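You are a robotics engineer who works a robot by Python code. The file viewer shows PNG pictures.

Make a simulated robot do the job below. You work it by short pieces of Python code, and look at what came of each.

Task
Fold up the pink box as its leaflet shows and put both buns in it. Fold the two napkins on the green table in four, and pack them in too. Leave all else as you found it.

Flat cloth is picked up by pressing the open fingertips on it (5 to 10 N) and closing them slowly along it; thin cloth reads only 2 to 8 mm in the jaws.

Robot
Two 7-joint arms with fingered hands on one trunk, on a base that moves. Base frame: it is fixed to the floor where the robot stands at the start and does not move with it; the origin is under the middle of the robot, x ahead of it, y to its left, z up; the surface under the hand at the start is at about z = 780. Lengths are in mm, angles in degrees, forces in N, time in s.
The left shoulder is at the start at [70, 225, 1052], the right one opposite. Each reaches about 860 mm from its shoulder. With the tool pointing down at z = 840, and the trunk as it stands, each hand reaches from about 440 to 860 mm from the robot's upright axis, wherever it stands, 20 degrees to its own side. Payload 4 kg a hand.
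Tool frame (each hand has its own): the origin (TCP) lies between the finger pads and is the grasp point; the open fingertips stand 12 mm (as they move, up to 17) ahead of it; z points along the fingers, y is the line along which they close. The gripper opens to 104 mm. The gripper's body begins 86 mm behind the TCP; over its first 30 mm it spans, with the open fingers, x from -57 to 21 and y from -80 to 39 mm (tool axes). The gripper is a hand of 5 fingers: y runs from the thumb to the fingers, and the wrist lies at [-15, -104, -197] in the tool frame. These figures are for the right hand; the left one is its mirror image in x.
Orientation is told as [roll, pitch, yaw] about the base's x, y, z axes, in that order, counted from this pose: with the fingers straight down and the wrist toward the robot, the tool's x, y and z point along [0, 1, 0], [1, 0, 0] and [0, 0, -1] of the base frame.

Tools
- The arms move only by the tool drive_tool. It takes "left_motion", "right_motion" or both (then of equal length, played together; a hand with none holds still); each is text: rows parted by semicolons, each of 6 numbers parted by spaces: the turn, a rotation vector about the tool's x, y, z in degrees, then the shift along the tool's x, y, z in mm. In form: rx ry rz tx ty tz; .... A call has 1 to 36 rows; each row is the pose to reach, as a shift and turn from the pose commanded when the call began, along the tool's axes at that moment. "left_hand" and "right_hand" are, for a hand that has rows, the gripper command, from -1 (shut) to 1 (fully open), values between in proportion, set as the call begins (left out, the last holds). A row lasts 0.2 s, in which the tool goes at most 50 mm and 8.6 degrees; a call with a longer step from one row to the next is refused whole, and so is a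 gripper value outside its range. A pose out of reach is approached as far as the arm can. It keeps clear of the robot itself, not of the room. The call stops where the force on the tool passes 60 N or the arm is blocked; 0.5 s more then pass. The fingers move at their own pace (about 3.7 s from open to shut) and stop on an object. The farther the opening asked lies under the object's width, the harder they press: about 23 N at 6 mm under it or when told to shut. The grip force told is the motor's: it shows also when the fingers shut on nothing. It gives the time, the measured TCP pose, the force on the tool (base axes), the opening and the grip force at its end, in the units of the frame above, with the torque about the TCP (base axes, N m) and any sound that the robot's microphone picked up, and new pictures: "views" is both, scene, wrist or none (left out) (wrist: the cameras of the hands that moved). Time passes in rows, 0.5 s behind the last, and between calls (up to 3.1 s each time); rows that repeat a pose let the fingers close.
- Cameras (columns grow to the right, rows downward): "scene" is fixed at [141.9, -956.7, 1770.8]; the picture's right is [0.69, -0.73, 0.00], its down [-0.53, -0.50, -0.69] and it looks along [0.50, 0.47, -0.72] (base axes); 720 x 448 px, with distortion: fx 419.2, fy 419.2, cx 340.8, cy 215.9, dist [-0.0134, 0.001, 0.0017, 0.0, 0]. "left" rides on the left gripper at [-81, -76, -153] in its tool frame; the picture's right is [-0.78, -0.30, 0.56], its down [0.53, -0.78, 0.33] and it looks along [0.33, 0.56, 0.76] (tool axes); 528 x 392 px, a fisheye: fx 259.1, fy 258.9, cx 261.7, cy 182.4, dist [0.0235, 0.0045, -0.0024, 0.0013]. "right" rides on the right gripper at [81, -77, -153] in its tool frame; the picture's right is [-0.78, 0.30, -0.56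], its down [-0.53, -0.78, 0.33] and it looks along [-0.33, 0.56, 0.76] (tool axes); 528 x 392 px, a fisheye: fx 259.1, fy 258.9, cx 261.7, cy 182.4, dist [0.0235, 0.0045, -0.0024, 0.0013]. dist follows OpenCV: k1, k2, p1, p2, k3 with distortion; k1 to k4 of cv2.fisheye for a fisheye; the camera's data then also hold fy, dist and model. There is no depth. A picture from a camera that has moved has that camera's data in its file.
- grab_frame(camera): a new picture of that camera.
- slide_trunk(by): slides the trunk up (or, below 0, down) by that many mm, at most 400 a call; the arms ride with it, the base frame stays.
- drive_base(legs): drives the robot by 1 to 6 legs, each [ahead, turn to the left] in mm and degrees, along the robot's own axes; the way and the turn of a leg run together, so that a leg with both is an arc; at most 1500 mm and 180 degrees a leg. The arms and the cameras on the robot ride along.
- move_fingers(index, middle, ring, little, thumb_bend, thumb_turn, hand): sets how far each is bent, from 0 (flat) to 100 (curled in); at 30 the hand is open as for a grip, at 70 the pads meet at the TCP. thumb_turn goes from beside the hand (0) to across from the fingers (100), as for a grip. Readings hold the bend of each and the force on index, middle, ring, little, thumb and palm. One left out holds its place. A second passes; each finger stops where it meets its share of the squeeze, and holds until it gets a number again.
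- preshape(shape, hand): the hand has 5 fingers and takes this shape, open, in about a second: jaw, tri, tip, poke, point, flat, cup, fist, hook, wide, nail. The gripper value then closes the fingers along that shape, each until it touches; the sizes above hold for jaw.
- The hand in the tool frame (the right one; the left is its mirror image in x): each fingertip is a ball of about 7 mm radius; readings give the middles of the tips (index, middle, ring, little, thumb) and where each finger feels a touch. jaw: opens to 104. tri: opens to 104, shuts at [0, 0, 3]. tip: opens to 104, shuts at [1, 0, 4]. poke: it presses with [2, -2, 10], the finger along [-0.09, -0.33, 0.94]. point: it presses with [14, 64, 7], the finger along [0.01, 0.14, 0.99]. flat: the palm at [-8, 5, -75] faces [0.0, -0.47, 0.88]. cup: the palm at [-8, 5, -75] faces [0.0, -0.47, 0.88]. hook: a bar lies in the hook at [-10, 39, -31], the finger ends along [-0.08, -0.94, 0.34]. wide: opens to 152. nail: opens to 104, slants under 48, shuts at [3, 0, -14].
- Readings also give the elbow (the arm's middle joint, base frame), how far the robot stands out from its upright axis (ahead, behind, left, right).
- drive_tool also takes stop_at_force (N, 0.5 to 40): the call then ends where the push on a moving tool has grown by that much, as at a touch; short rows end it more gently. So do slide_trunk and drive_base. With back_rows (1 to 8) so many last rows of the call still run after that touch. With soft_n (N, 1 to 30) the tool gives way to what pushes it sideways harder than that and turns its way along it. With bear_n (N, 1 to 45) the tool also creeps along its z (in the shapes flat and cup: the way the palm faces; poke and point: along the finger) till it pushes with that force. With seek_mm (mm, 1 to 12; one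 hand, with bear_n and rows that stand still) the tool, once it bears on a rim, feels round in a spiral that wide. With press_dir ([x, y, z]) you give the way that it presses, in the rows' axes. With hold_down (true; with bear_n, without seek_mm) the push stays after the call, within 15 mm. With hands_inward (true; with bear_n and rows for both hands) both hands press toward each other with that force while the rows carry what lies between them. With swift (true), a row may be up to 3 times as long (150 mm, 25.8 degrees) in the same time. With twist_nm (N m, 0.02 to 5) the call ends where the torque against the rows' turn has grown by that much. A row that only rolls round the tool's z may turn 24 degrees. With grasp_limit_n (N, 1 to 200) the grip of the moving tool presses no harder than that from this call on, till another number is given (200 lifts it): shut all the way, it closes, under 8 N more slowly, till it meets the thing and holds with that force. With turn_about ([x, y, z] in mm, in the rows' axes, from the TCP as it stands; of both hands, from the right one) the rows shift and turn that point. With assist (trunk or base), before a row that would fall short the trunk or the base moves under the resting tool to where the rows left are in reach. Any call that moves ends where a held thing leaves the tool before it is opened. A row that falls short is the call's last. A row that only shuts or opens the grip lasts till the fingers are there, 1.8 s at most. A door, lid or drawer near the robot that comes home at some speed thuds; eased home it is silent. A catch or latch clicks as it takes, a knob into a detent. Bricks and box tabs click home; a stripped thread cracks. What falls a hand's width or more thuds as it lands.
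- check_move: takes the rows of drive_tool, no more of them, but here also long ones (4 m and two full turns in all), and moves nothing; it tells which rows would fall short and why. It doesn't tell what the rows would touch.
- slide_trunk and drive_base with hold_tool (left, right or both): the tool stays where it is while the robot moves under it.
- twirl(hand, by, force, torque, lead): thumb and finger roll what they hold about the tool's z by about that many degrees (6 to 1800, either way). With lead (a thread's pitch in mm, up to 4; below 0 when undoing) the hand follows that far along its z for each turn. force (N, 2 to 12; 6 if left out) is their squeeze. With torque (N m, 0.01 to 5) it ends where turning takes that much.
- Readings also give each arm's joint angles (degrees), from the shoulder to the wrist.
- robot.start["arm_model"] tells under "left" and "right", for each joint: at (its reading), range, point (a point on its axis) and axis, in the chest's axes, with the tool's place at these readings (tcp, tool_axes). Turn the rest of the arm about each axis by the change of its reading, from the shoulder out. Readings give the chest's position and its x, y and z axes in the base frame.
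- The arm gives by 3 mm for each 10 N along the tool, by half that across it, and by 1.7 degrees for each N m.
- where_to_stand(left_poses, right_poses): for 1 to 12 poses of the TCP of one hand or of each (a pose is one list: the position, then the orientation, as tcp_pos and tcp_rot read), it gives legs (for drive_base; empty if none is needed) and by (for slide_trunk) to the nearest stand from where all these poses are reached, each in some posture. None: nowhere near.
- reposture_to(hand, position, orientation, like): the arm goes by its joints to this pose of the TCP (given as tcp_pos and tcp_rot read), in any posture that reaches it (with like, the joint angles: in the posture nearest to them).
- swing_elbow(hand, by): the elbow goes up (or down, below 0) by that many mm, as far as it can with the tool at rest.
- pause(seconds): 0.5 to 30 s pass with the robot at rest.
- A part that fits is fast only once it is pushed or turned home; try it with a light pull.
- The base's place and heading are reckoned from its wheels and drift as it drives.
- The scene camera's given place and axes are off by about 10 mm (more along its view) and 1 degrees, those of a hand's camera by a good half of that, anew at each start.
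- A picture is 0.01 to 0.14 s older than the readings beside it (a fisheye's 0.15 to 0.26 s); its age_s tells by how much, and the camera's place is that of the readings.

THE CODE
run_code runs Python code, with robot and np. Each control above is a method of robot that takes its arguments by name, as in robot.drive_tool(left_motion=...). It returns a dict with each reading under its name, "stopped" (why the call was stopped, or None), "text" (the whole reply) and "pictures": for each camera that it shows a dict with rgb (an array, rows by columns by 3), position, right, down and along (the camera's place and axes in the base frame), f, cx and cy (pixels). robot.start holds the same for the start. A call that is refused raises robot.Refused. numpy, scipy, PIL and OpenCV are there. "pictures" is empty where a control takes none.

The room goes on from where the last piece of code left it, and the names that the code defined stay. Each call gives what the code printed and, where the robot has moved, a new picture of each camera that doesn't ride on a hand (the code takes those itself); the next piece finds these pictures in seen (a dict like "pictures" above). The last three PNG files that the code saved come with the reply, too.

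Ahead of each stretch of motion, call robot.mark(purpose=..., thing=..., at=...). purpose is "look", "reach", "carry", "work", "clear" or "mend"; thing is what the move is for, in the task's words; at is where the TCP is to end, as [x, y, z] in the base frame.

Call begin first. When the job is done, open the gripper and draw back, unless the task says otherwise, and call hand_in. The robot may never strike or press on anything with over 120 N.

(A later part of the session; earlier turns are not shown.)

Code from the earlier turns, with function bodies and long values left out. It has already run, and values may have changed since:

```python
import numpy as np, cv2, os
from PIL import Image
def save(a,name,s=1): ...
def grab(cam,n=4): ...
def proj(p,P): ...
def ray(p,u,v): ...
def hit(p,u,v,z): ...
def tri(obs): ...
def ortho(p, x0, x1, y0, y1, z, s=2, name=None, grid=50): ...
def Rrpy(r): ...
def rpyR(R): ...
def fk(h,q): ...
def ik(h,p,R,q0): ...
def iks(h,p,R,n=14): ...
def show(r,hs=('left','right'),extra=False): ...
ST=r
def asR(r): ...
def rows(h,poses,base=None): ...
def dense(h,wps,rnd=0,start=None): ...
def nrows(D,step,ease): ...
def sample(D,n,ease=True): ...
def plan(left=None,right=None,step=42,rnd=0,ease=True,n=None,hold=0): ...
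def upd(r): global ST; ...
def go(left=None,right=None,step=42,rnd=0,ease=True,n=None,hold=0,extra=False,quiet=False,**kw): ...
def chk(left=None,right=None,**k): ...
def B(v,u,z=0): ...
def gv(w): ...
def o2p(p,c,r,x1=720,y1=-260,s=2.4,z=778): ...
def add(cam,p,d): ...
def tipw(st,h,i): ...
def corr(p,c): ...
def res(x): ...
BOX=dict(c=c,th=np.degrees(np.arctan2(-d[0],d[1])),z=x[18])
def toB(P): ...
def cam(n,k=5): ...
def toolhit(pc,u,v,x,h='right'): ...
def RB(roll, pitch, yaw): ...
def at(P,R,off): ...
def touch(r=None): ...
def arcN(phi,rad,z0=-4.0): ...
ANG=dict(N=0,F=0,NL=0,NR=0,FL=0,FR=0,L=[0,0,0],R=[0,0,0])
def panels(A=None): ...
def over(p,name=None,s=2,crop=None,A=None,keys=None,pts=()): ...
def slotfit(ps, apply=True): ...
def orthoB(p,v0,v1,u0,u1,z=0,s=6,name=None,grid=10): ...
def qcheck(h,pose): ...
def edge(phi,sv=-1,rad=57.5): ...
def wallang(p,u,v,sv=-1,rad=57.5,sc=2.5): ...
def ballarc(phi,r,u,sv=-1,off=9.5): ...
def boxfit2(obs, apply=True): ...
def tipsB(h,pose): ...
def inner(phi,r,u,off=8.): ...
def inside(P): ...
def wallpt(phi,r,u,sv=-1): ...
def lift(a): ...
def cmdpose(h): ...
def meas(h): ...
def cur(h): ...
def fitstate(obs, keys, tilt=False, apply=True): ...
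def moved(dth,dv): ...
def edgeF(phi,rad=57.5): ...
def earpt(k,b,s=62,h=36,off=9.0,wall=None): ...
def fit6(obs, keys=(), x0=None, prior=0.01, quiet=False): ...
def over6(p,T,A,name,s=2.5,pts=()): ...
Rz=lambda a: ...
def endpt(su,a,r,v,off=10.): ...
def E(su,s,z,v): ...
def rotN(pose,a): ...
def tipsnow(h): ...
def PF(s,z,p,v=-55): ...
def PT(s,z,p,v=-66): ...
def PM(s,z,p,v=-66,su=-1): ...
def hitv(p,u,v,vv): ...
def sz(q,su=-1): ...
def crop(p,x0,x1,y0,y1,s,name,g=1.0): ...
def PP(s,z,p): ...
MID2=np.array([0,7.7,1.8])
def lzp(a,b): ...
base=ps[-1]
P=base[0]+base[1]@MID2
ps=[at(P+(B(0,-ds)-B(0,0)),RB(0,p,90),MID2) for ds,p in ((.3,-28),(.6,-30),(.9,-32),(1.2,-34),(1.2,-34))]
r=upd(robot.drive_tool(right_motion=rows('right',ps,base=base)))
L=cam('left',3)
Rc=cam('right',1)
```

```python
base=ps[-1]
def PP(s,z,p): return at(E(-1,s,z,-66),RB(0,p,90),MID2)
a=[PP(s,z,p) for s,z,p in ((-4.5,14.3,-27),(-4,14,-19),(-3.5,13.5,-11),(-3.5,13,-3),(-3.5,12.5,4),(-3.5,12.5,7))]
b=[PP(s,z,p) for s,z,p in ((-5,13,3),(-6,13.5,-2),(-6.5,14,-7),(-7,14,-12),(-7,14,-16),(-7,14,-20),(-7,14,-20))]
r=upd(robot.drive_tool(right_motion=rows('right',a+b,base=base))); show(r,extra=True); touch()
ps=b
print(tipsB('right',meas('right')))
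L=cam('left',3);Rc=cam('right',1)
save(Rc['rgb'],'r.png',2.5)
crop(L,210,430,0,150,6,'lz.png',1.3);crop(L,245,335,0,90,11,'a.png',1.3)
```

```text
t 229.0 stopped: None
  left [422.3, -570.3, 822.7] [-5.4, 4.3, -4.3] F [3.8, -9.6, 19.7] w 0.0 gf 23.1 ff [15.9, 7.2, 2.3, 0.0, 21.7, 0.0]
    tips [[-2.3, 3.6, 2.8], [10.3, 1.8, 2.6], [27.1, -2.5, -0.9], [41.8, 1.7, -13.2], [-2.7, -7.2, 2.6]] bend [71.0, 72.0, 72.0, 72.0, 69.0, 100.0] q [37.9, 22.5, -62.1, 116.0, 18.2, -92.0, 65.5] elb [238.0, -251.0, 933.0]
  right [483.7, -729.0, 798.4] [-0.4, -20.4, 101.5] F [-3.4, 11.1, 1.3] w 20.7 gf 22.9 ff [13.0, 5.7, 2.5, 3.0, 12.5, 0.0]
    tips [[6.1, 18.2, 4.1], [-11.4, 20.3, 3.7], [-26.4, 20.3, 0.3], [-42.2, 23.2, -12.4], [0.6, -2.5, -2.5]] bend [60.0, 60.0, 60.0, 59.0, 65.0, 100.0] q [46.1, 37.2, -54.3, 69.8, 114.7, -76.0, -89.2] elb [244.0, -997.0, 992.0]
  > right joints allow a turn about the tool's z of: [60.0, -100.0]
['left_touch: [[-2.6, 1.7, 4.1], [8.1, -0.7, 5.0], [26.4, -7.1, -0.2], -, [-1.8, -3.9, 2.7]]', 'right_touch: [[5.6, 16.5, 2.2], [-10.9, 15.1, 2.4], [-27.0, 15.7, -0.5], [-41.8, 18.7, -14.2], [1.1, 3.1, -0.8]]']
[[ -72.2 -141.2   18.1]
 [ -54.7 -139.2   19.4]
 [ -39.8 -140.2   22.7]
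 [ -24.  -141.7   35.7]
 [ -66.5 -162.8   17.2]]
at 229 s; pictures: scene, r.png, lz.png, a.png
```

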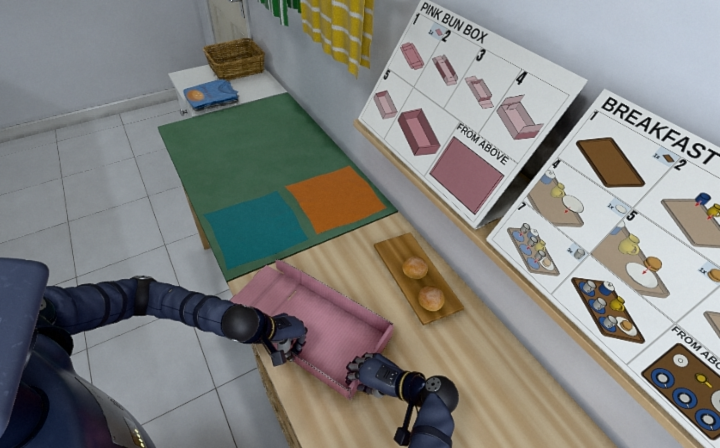

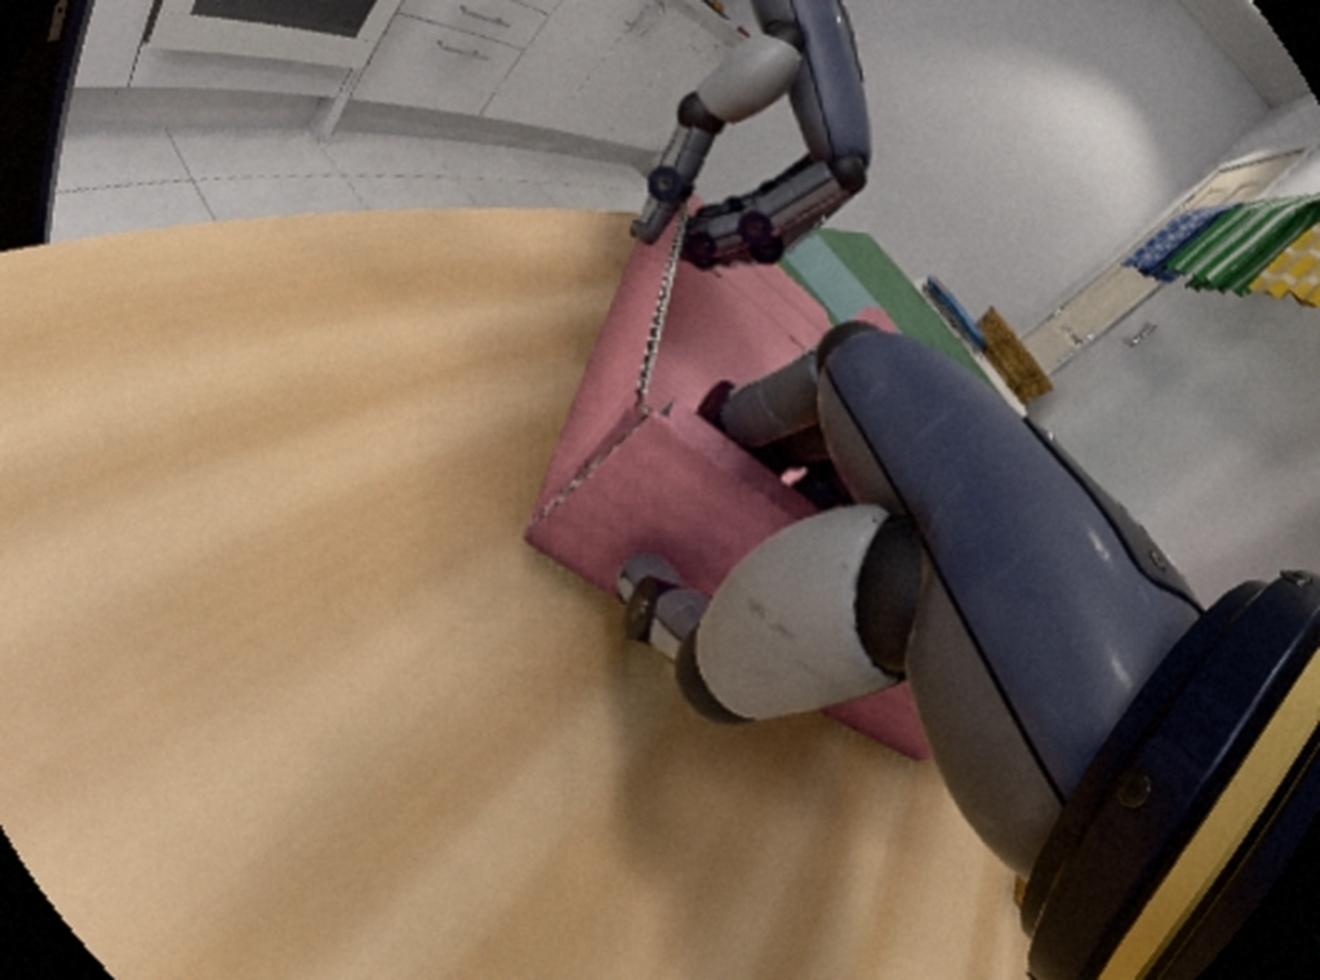

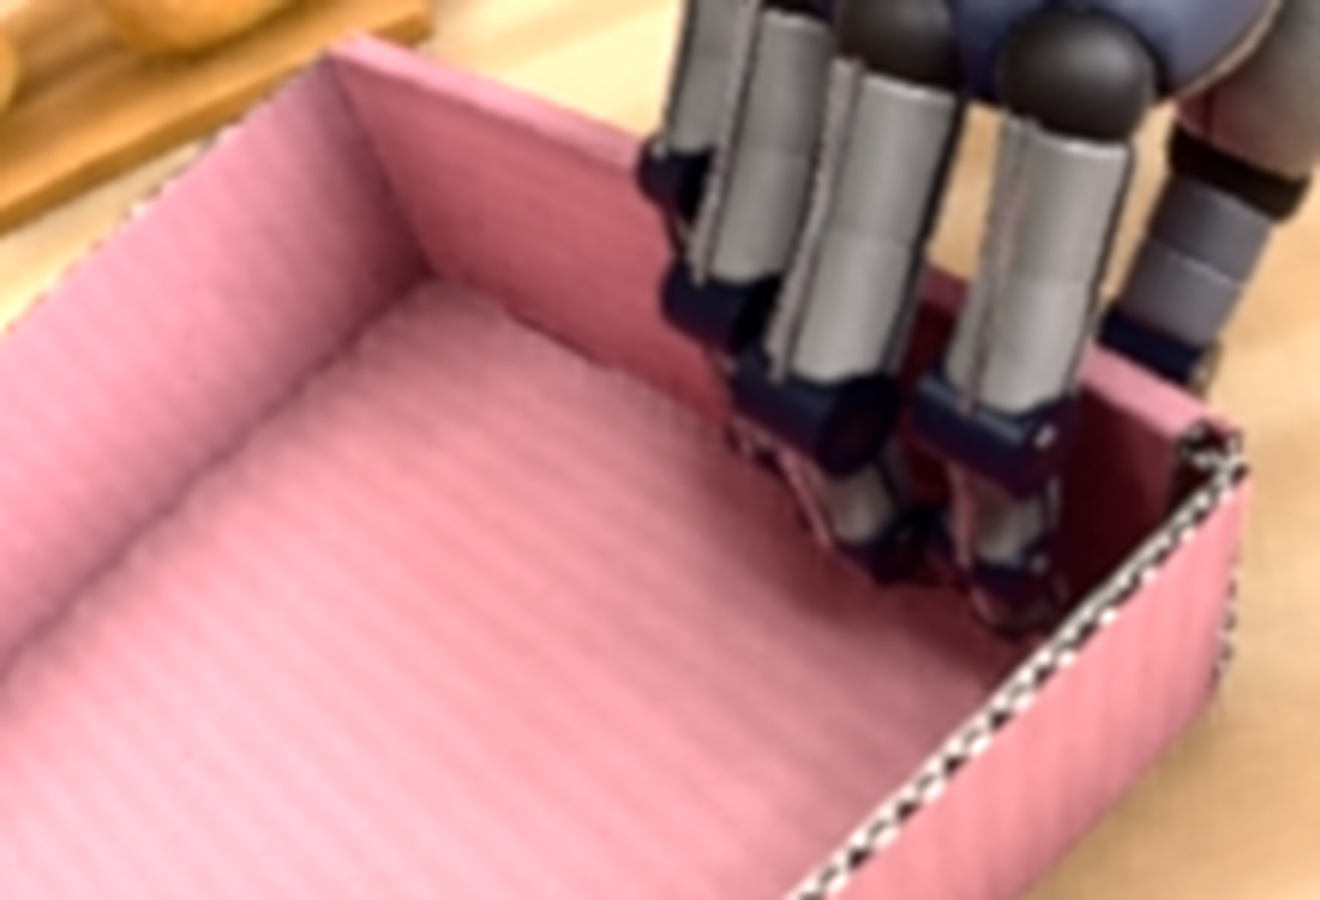

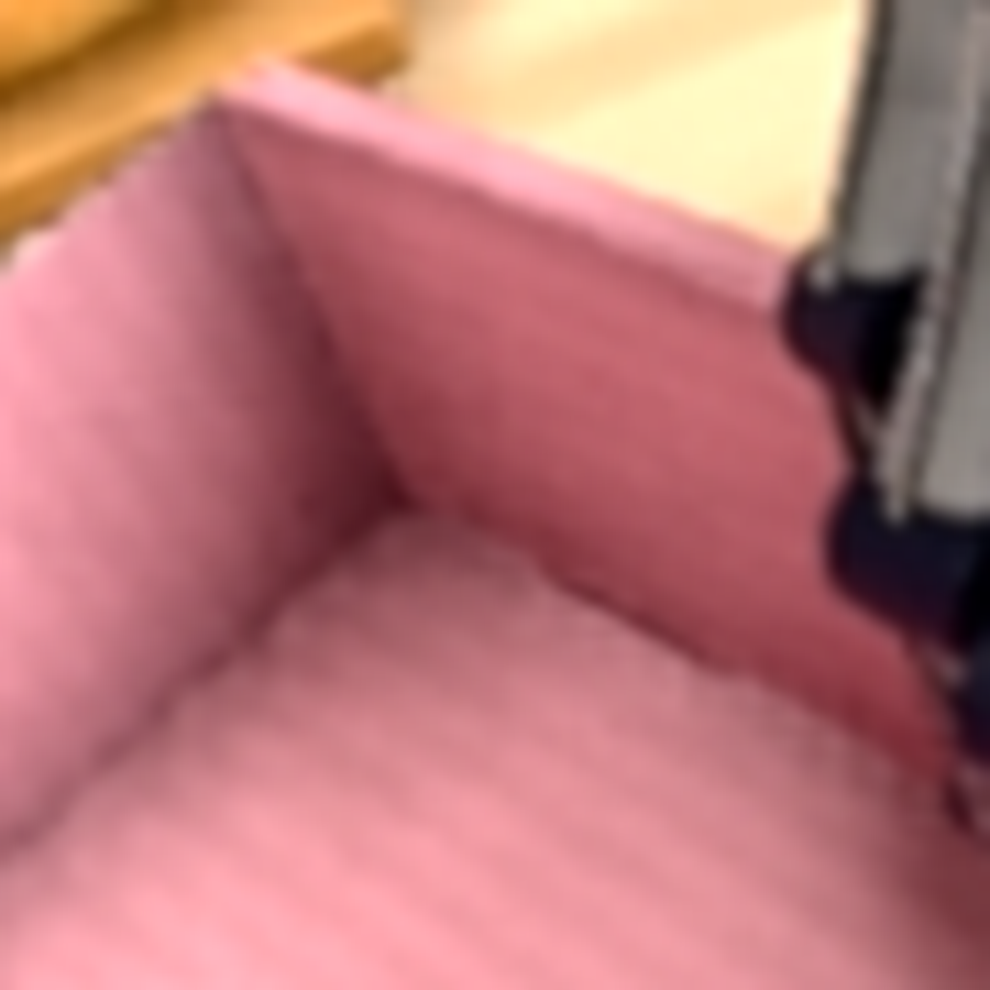

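```python
print([l for l in r['text'].split('\n') if 'sound' in l.lower() or 'click' in l.lower()])
base=ps[-1]
ps=[PP(s,z,p) for s,z,p in ((-6.5,13.5,-14),(-6,13,-8),(-5.5,12,-2),(-5.5,11,3),(-5.5,10.5,5))]
r=upd(robot.drive_tool(right_motion=rows('right',ps,base=base))); print(r['text'])
print(tipsB('right',meas('right')))
L=cam('left',3);Rc=cam('right',1)
save(Rc['rgb'],'r.png',2.5)
crop(L,210,430,0,150,6,'lz.png',1.3);crop(L,245,335,0,90,11,'a.png',1.3)
```

```text
[]
time_s: 230.3
left_tcp_pos: [422.2, -570.3, 822.7]
left_tcp_rot: [-5.4, 4.2, -4.3]
left_wrist_force: [4.5, -9.6, 19.5]
left_still pressing with: 20
left_moment: [0.44, 0.29, -0.12]
left_grip_width: 0.0
left_grip_force: 23.3
left_shape: jaw
left_bend: [71.0, 72.0, 72.0, 72.0, 69.0, 100.0]
left_finger forces: [16.1, 7.5, 2.4, 0.0, 21.6, 0.0]
left_fingertips: [[-2.3, 3.6, 2.8], [10.3, 1.8, 2.6], [27.1, -2.5, -0.9], [41.8, 1.7, -13.2], [-2.7, -7.2, 2.6]]
left_touch: [[-3.2, 0.8, 4.4], [8.3, -1.0, 5.0], [26.0, -6.6, 0.1], -, [-2.1, -2.9, 1.5]]
left_joint angles: [38.0, 22.5, -62.1, 116.0, 18.2, -92.0, 65.5]
left_elbow: [239.0, -251.0, 932.0]
right_tcp_pos: [483.3, -726.6, 802.5]
right_tcp_rot: [-0.4, 3.6, 100.8]
right_wrist_force: [-4.1, 7.8, 9.8]
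right_moment: [0.51, 0.3, 0.03]
right_grip_width: 18.7
right_grip_force: 22.9
right_shape: jaw
right_bend: [62.0, 62.0, 62.0, 62.0, 65.0, 100.0]
right_finger forces: [16.1, 6.3, 1.2, 0.0, 13.0, 0.0]
right_fingertips: [[5.8, 18.2, 3.8], [-10.9, 18.7, 2.6], [-27.0, 18.5, -0.7], [-42.2, 21.4, -12.7], [0.6, -5.6, -1.0]]
right_touch: [[5.7, 13.3, 4.3], [-11.5, 14.1, 2.7], [-27.5, 13.0, 0.6], -, [0.6, 0.0, -0.7]]
right_joint angles: [55.7, 38.1, -66.4, 83.2, 94.0, -72.2, -66.3]
right_elbow: [268.0, -1000.0, 1026.0]
right joints allow a turn about the tool's z of: [150.0, -120.0]
trunk travel left (down, up): [-667.0, 273.0]
robot x, y, heading: [-31.1, -589.4, -0.0]
stands out: [600.0, 270.0, 410.0, 490.0]
chest position: [-33.4, -585.3, 1171.8]
chest axes: [[1.0, -0.0003, 0.0028], [0.0003, 1.0, -0.0004], [-0.0028, 0.0004, 1.0]]
[[ -71.6 -139.2   14.8]
 [ -54.9 -138.7   16.1]
 [ -38.9 -138.6   19.5]
 [ -23.8 -135.    31.4]
 [ -66.5 -162.7   21.1]]
at 230 s; pictures: scene, r.png, lz.png, a.png
```

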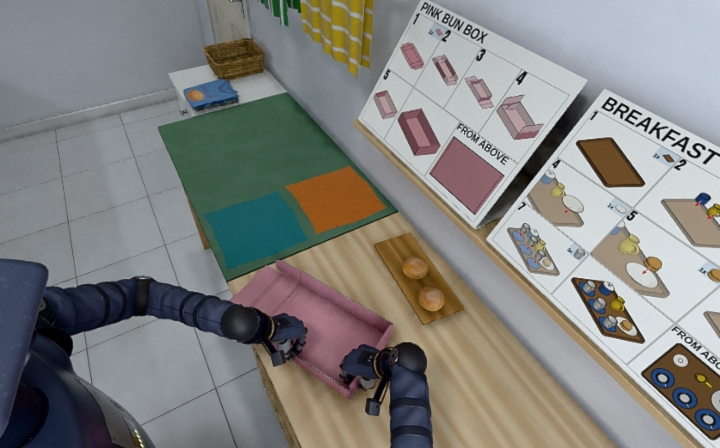

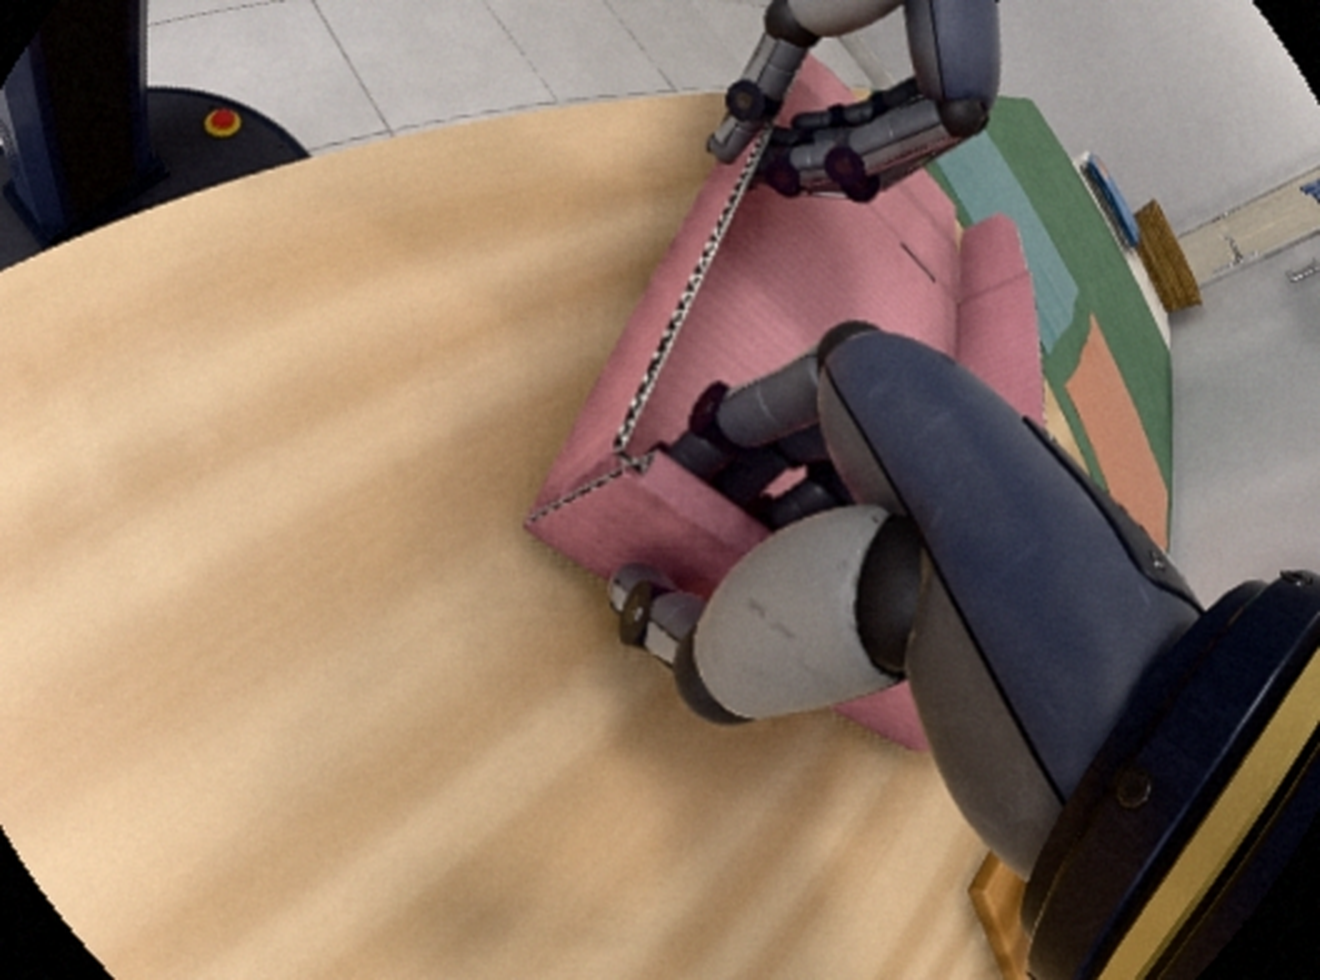

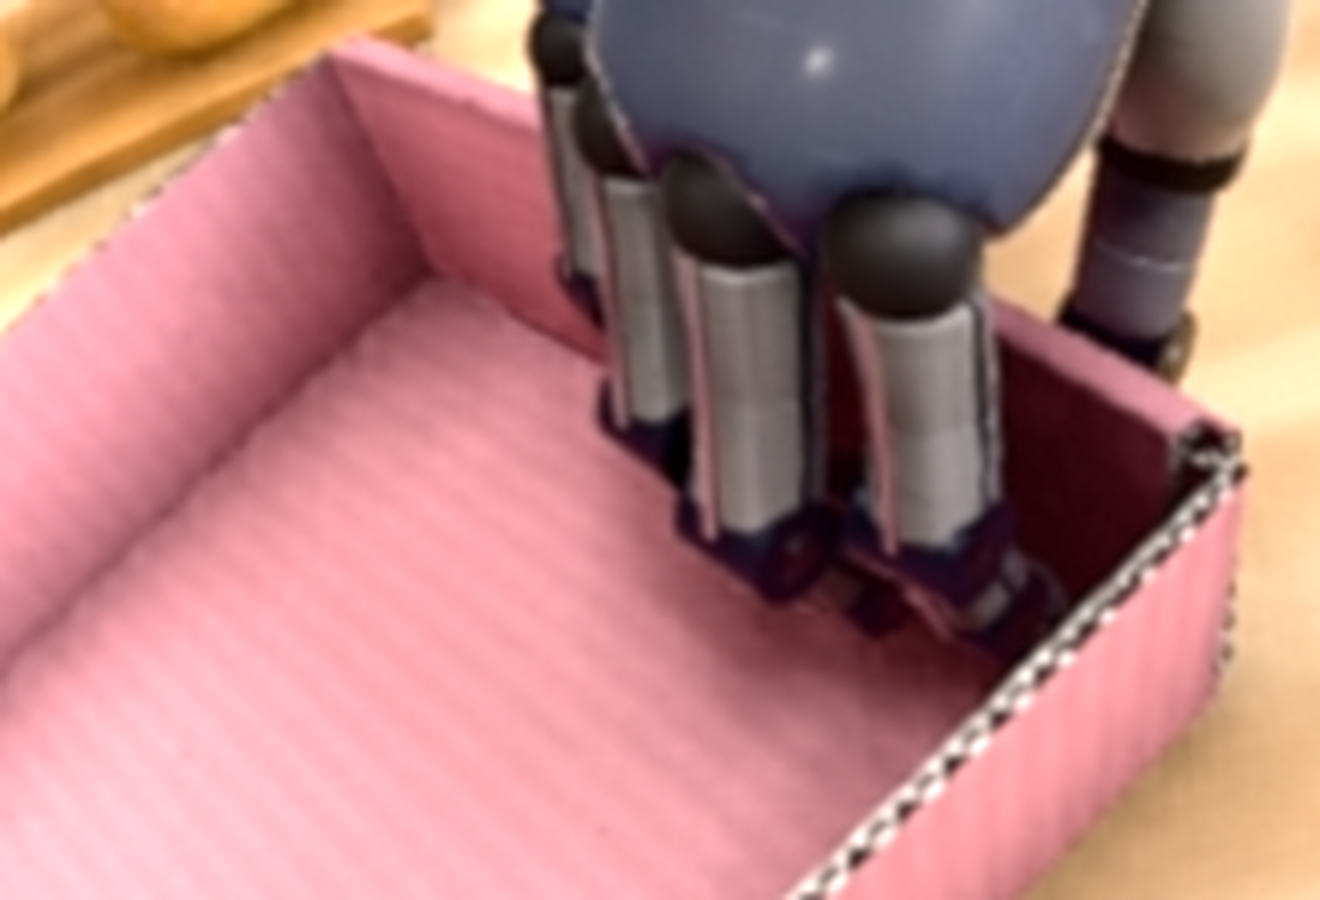

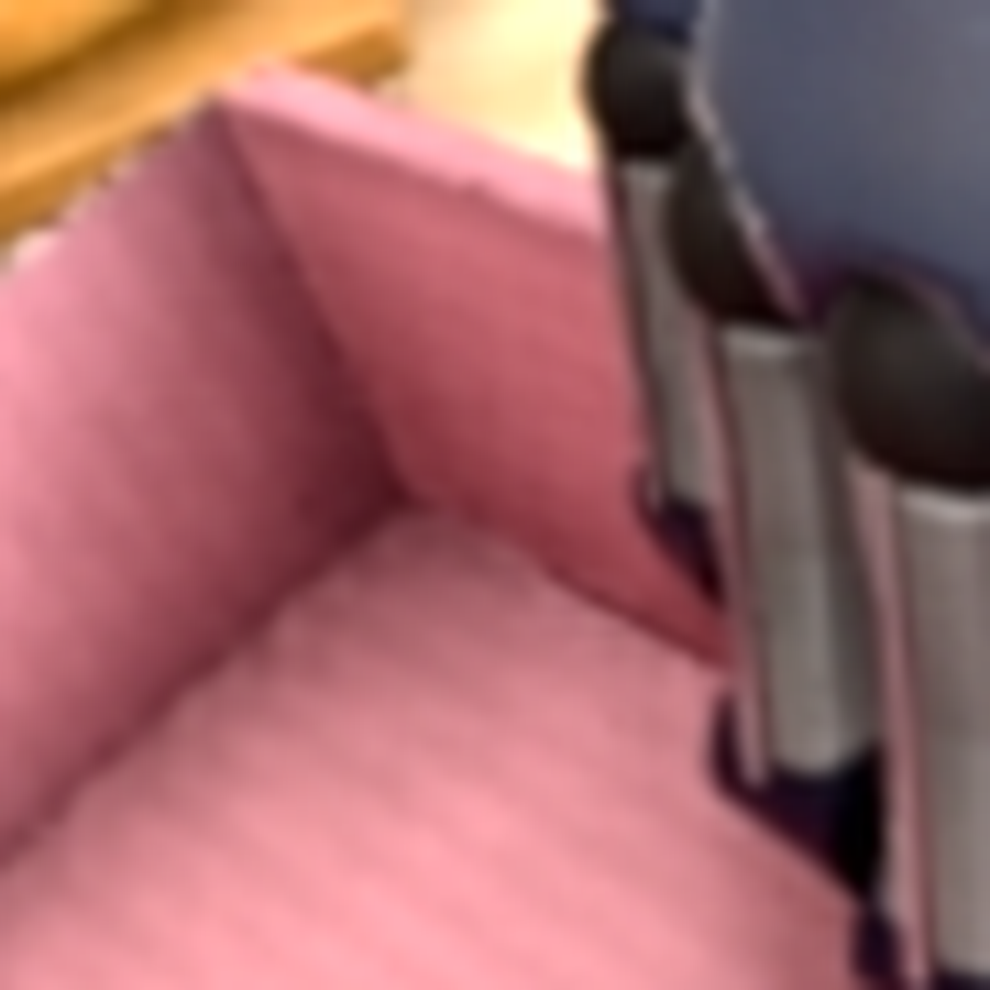

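```python
L=cam('left',8);Rc=cam('right',8);S=cam('scene',8)
orthoB(L,-110,-20,120,165,0,8,'o.png'); orthoB(Rc,0,110,120,165,0,8,'o2.png')
orthoB(L,10,110,-165,-120,0,10,'o3.png')
a=np.hstack([np.asarray(Image.open('o.png'))[:720],np.asarray(Image.open('o2.png'))[:720]]); save(a,'o.png')
crop(Rc,195,315,160,250,10,'c.png',1.5)
```

```text
at 230 s; pictures: o3.png, o.png, c.png
```

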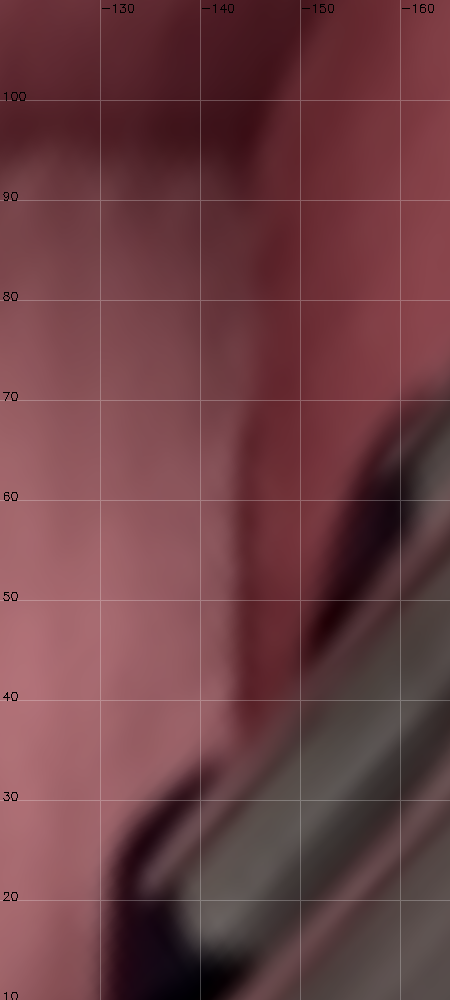

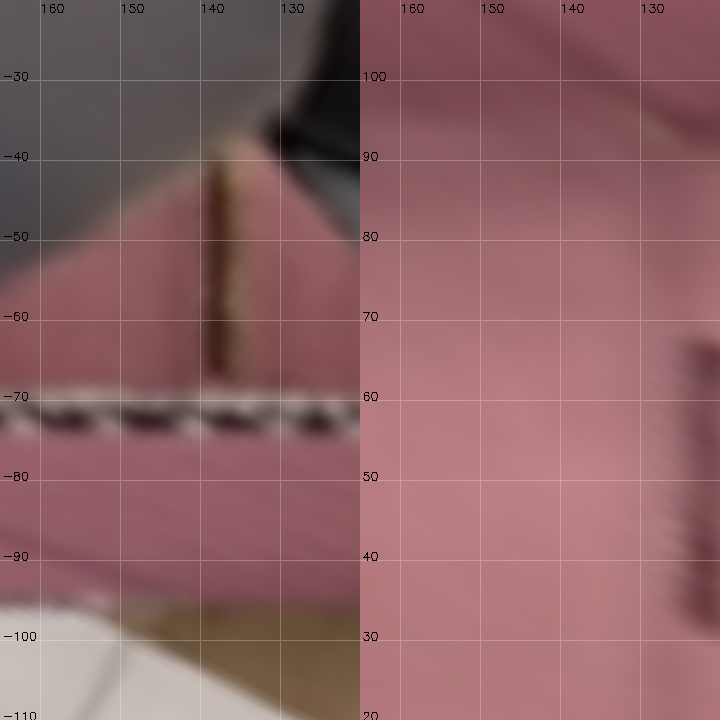

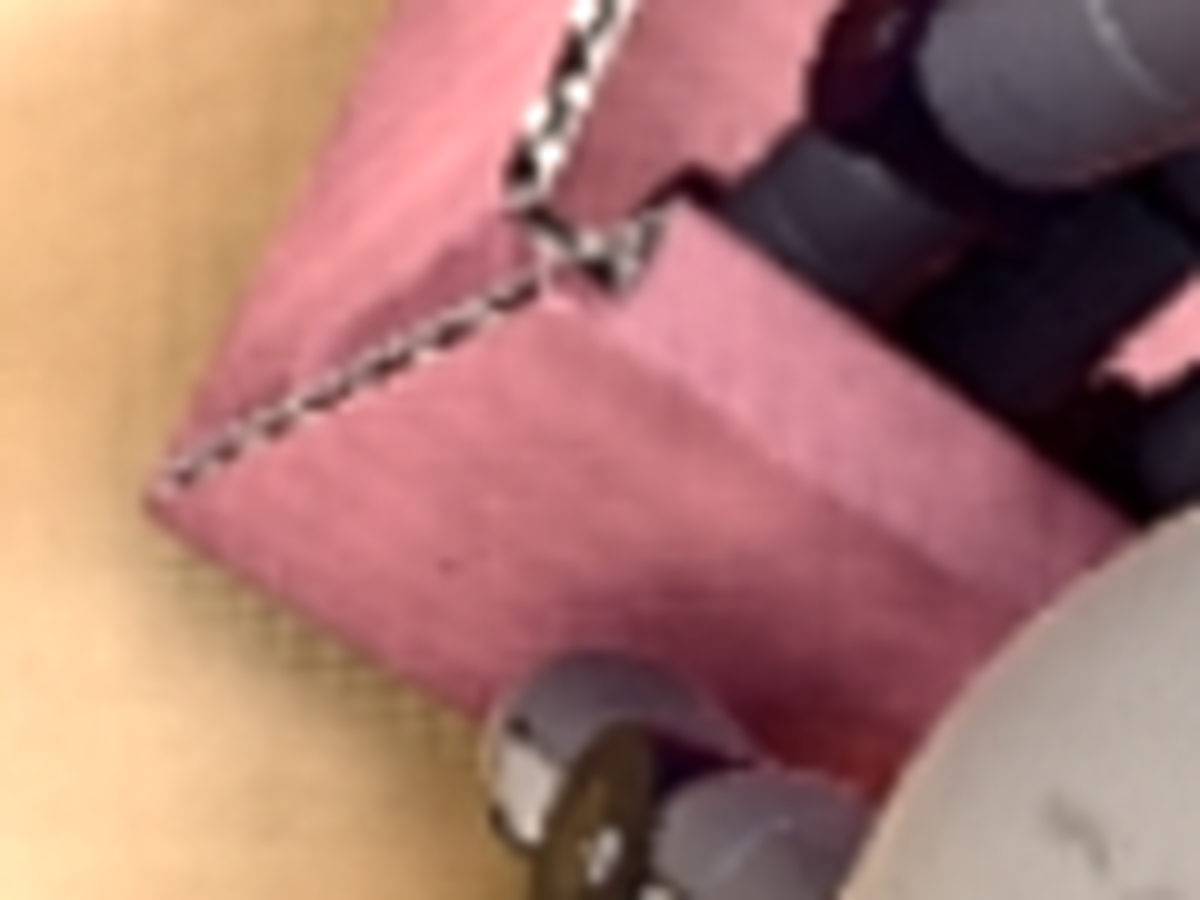

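```python
base=ps[-1]
a=[PP(-5.5,10.5,11),PP(-5.5,11,14)]
b=[PP(s,z,p) for s,z,p in ((-7,12.5,9),(-8,13.5,3),(-8.5,14,-3),(-9,14,-9),(-9,14,-15),(-9,14,-20),(-9,14,-24),(-9,14,-25))]
r=upd(robot.drive_tool(right_motion=rows('right',a+b,base=base))); show(r,extra=True); touch()
ps=b
print(tipsB('right',meas('right')))
L=cam('left',6)
orthoB(L,-110,-20,120,165,0,8,'o.png');orthoB(L,10,110,-165,-120,0,10,'o3.png')
crop(L,210,430,0,150,6,'lz.png',1.3)
```

```text
t 232.5 stopped: None
  left [423.3, -570.2, 822.5] [-5.5, 4.2, -4.4] F [5.3, -9.7, 20.0] w 0.0 gf 22.6 ff [16.0, 7.8, 3.3, 0.1, 20.9, 0.0]
    tips [[-2.3, 3.6, 2.8], [10.3, 1.8, 2.6], [27.1, -2.5, -0.9], [41.8, 1.7, -13.2], [-4.0, -8.0, 1.7]] bend [71.0, 71.0, 72.0, 72.0, 69.0, 100.0] q [38.0, 22.5, -62.1, 115.9, 18.2, -92.0, 65.4] elb [239.0, -251.0, 932.0]
  right [483.6, -729.6, 796.7] [0.1, -23.7, 102.0] F [-3.6, 16.0, 0.2] w 19.7 gf 22.9 ff [20.6, 2.8, 2.9, 8.5, 21.6, 0.0]
    tips [[6.5, 16.3, 2.8], [-11.1, 15.8, 3.0], [-27.6, 17.2, 0.3], [-41.5, 23.3, -12.9], [1.0, -2.0, -2.5]] bend [63.0, 63.0, 63.0, 60.0, 65.0, 100.0] q [45.7, 36.2, -53.3, 66.4, 117.5, -78.4, -92.4] elb [245.0, -993.0, 988.0]
  > right joints allow a turn about the tool's z of: [60.0, -90.0]
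['left_touch: [[-2.5, 0.6, 3.7], [7.7, -0.3, 4.4], [26.7, -6.5, -0.3], -, [-2.9, -3.4, 0.7]]', 'right_touch: [[10.2, 27.8, -35.7], [-11.0, 10.8, 1.0], [-27.6, 12.6, -2.9], [-46.4, 25.9, -37.0], [0.2, 3.1, -1.8]]']
[[ -73.  -144.3   18. ]
 [ -55.4 -144.3   17.6]
 [ -38.9 -143.7   20.6]
 [ -25.  -143.1   35.1]
 [ -67.1 -163.    15.5]]
at 232 s; pictures: scene, o.png, o3.png, lz.png
```

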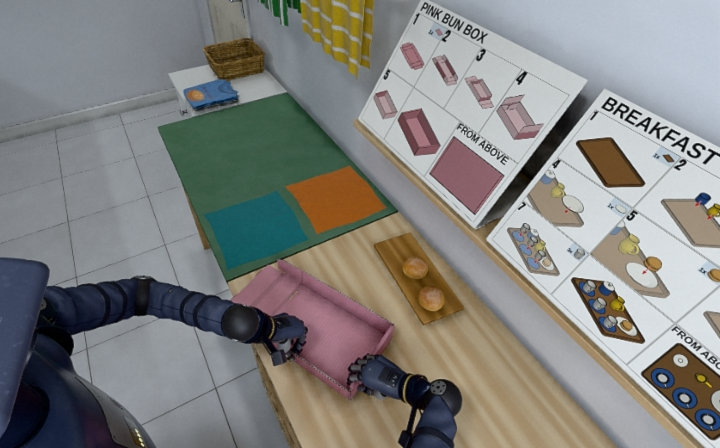

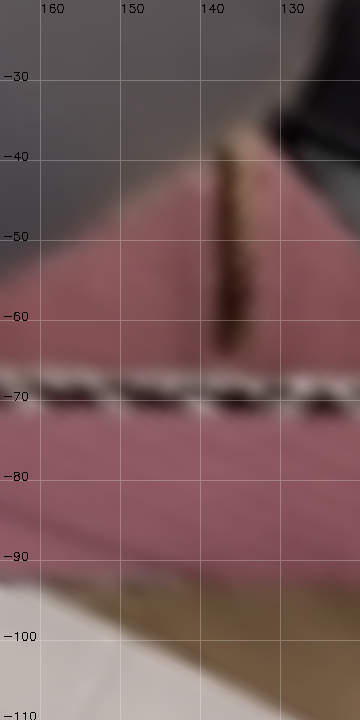

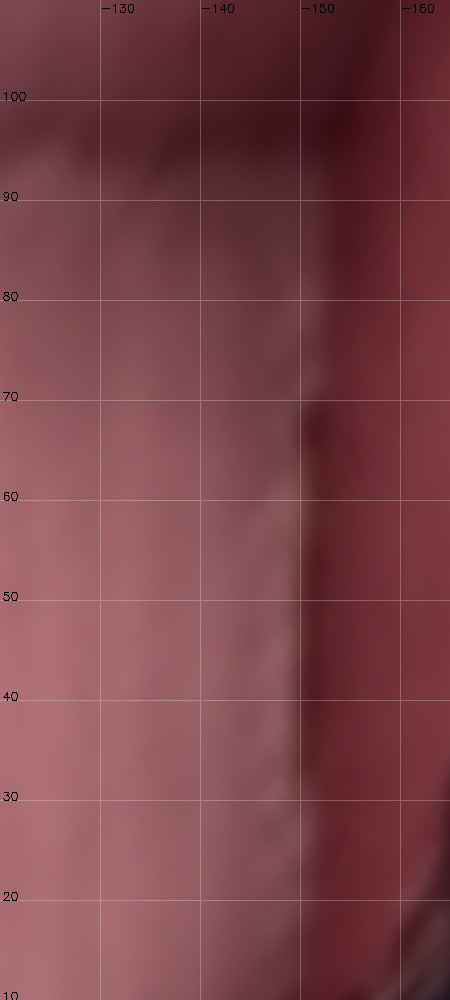

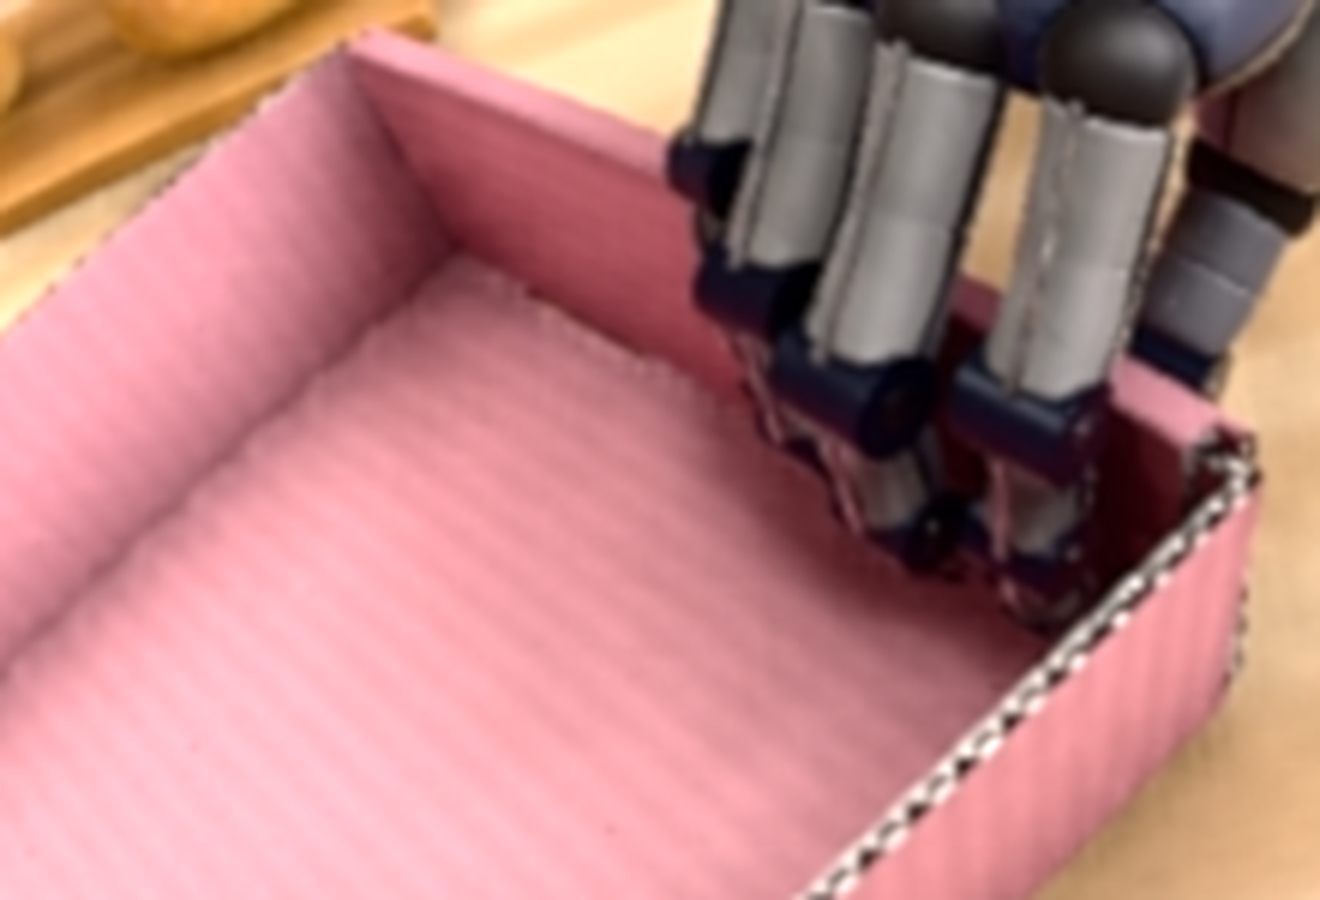

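```python
base=ps[-1]
ps=[PP(s,z,p) for s,z,p in ((-8.5,13.5,-19),(-8,13,-13),(-7.5,12,-7),(-7.5,11,-1),(-7.5,10.5,3))]
r=upd(robot.drive_tool(right_motion=rows('right',ps,base=base))); show(r,extra=True); touch()
print(tipsB('right',meas('right')))
L=cam('left',6)
orthoB(L,10,110,-165,-120,0,10,'o3.png')
crop(L,210,430,0,150,6,'lz.png',1.3)
```

```text
t 233.9 stopped: None
  left [423.4, -570.3, 822.5] [-5.4, 4.2, -4.3] F [5.5, -7.3, 19.9] w 0.0 gf 22.7 ff [16.2, 8.0, 3.2, 0.0, 20.7, 0.0]
    tips [[-2.3, 3.6, 2.8], [10.3, 1.8, 2.6], [27.1, -2.5, -0.9], [41.8, 1.7, -13.2], [-4.0, -8.0, 1.7]] bend [71.0, 71.0, 72.0, 72.0, 69.0, 100.0] q [38.0, 22.6, -62.1, 115.9, 18.2, -92.0, 65.4] elb [239.0, -251.0, 932.0]
  right [484.1, -729.9, 800.9] [-0.3, 2.3, 101.1] F [-4.2, 6.9, 7.1] w 16.0 gf 23.4 ff [14.2, 5.0, 2.3, 0.0, 14.3, 0.0]
    tips [[7.3, 15.7, 4.3], [-11.1, 17.1, 4.1], [-27.4, 15.7, 0.3], [-42.4, 18.3, -13.6], [1.1, -2.1, -1.4]] bend [63.0, 63.0, 64.0, 64.0, 77.0, 100.0] q [55.1, 38.4, -65.7, 82.3, 95.4, -72.3, -68.3] elb [266.0, -1001.0, 1024.0]
  > right joints allow a turn about the tool's z of: [150.0, -120.0]
  > heard: click, click
['left_touch: [[-1.9, 0.5, 3.7], [8.0, -1.0, 5.3], [26.0, -7.2, -0.1], -, [-1.5, -1.9, 0.9]]', 'right_touch: [[8.2, 12.1, 4.2], [-11.5, 12.0, 4.1], [-26.6, 11.0, 0.5], -, [1.7, 2.6, -0.6]]']
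[[ -73.1 -145.1   13.2]
 [ -54.7 -143.6   13.5]
 [ -38.4 -144.7   17.4]
 [ -23.5 -141.5   31.3]
 [ -66.8 -162.6   19.7]]
at 234 s; pictures: scene, o3.png, lz.png
```

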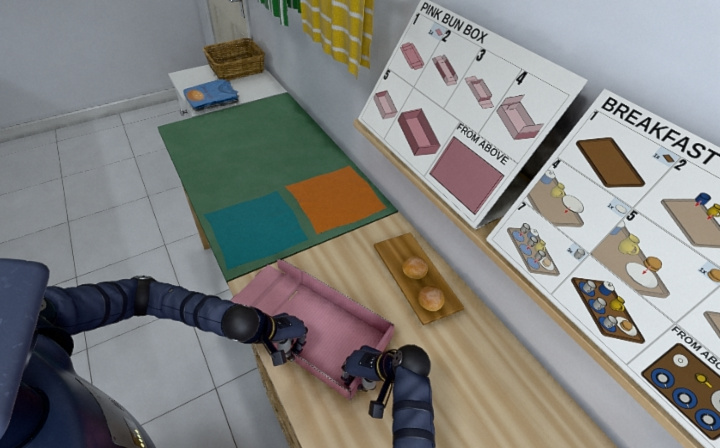

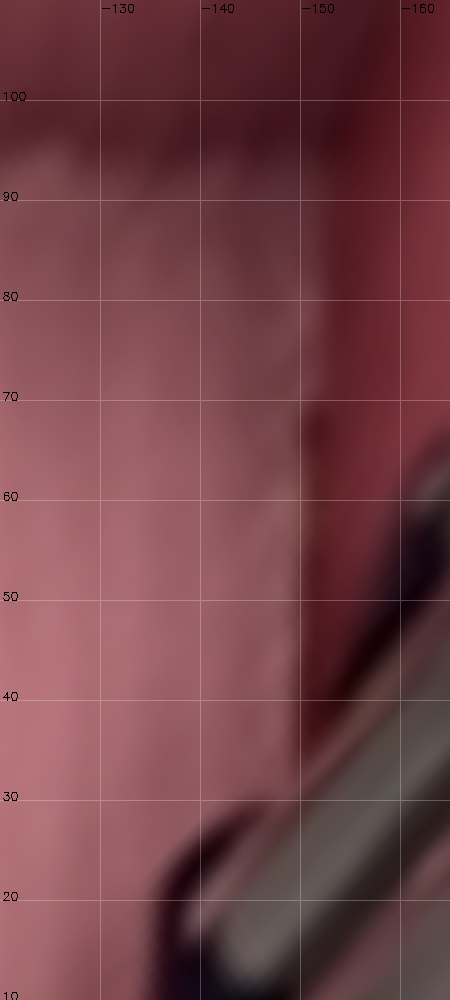

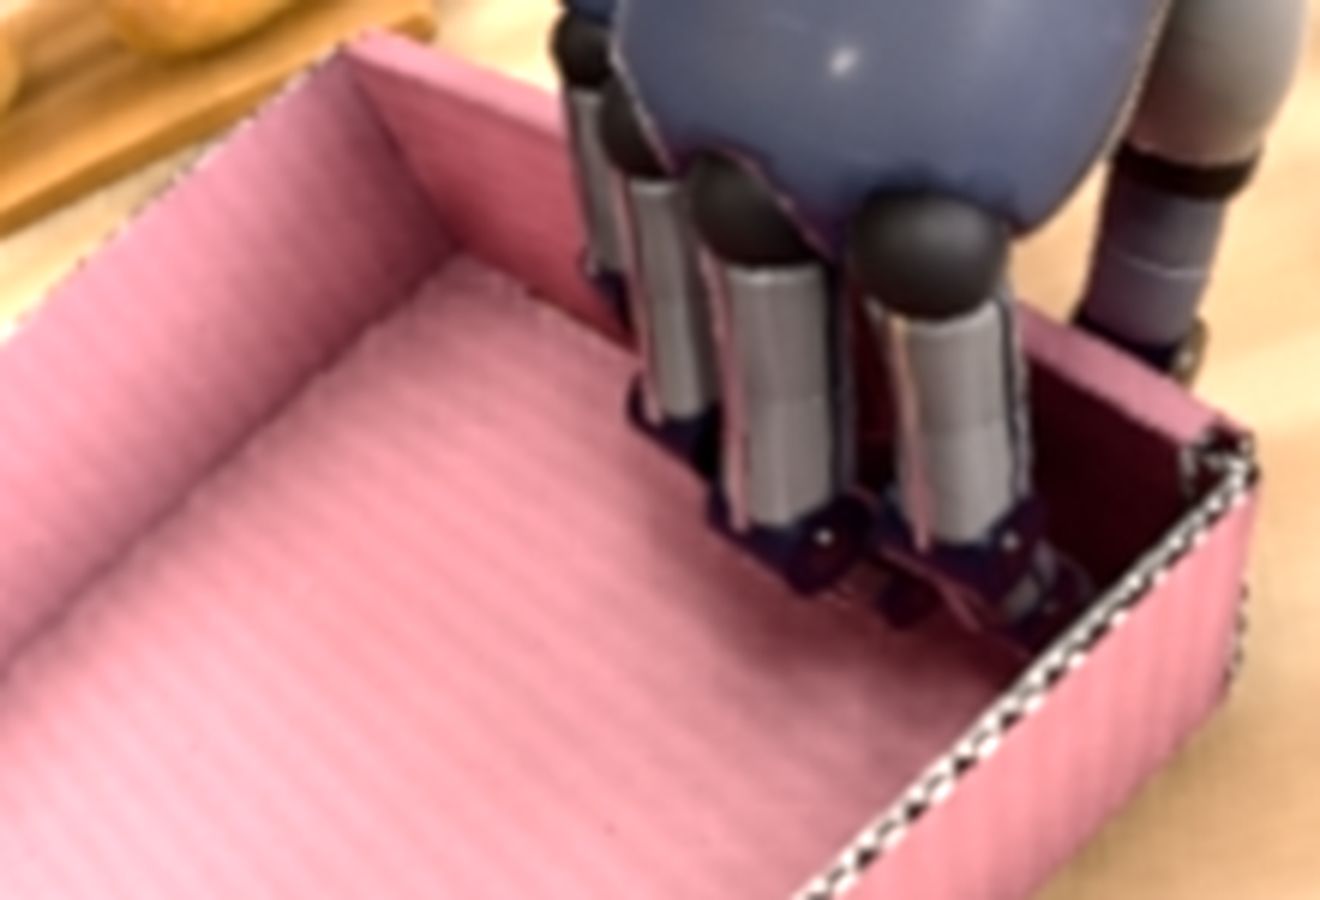

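```python
base=ps[-1]
robot.mark(purpose='work',thing='pink box: hold it down',at=ST['right_tcp_pos'])
ps=[PP(-6,10.5,1),PP(-5.5,10.5,0),PP(-5.5,10.5,0)]
r=upd(robot.drive_tool(right_motion=rows('right',ps,base=base),bear_n=20,hold_down=True)); show(r,extra=True); touch()
print(tipsB('right',meas('right')))
L=cam('left',4);Rc=cam('right',4);S=cam('scene',4)
BOX['c']=B(2,-6.5)[:2];BOX['th']=9.3
ANG.update(N=89,F=89,NR=90,FR=90,R=[90,90,90])
over(L,'l.png',2.5);over(Rc,'r.png',2.5);over(S,'s.png',6,crop=(210,240,420,410))
```

```text
t 234.8 stopped: None
  left [423.1, -570.3, 822.6] [-5.3, 4.1, -4.3] F [6.6, -7.9, 19.6] w 0.0 gf 23.0 ff [16.4, 8.4, 3.3, 0.0, 20.4, 0.1]
    tips [[-2.1, 5.0, 3.0], [9.7, 3.2, 3.0], [27.1, -2.5, -0.9], [41.8, 1.7, -13.2], [-3.8, -7.0, 2.4]] bend [71.0, 71.0, 72.0, 72.0, 69.0, 100.0] q [38.0, 22.6, -62.1, 115.8, 18.2, -91.9, 65.4] elb [239.0, -250.0, 932.0]
  right [484.1, -729.4, 799.3] [-0.4, -1.0, 101.1] F [-4.0, 4.0, 18.2] w 16.7 gf 22.8 ff [14.3, 5.1, 2.5, 0.0, 18.3, 0.0]
    tips [[7.3, 15.7, 4.3], [-11.9, 16.5, 2.5], [-28.3, 15.6, -1.5], [-42.4, 18.3, -13.6], [1.9, -1.7, -1.3]] bend [64.0, 64.0, 64.0, 64.0, 65.0, 100.0] q [53.8, 38.4, -64.2, 80.6, 98.3, -71.9, -71.5] elb [262.0, -1002.0, 1020.0]
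  > right joints allow a turn about the tool's z of: [160.0, -120.0]
['left_touch: [[-2.2, 1.1, 3.6], [8.4, -0.9, 4.6], [25.3, -6.7, -0.5], -, [-2.3, -3.3, 1.1]]', 'right_touch: [[7.1, 11.5, 4.2], [-9.7, 11.1, 3.1], [-27.1, 11.2, -0.1], -, [2.4, 1.6, -0.9]]']
[[ -73.  -144.3   12.5]
 [ -53.8 -143.5   14.5]
 [ -37.4 -144.3   18.6]
 [ -23.4 -141.8   30.8]
 [ -67.5 -161.8   17.8]]
Traceback (most recent call last):
  File "code105", line 10, in <module>
    over(L,'l.png',2.5);over(Rc,'r.png',2.5);over(S,'s.png',6,crop=(210,240,420,410))
                                             ~~~~^^^^^^^^^^^^^^^^^^^^^^^^^^^^^^^^^^^^
  File "code17", line 30, in over
    if name: save(im,name)
             ~~~~^^^^^^^^^
  File "code1", line 12, in save
    im.save(name)
    ~~~~~~~^^^^^^
ValueError: cannot write empty image
at 235 s; pictures: scene, l.png, r.png
```

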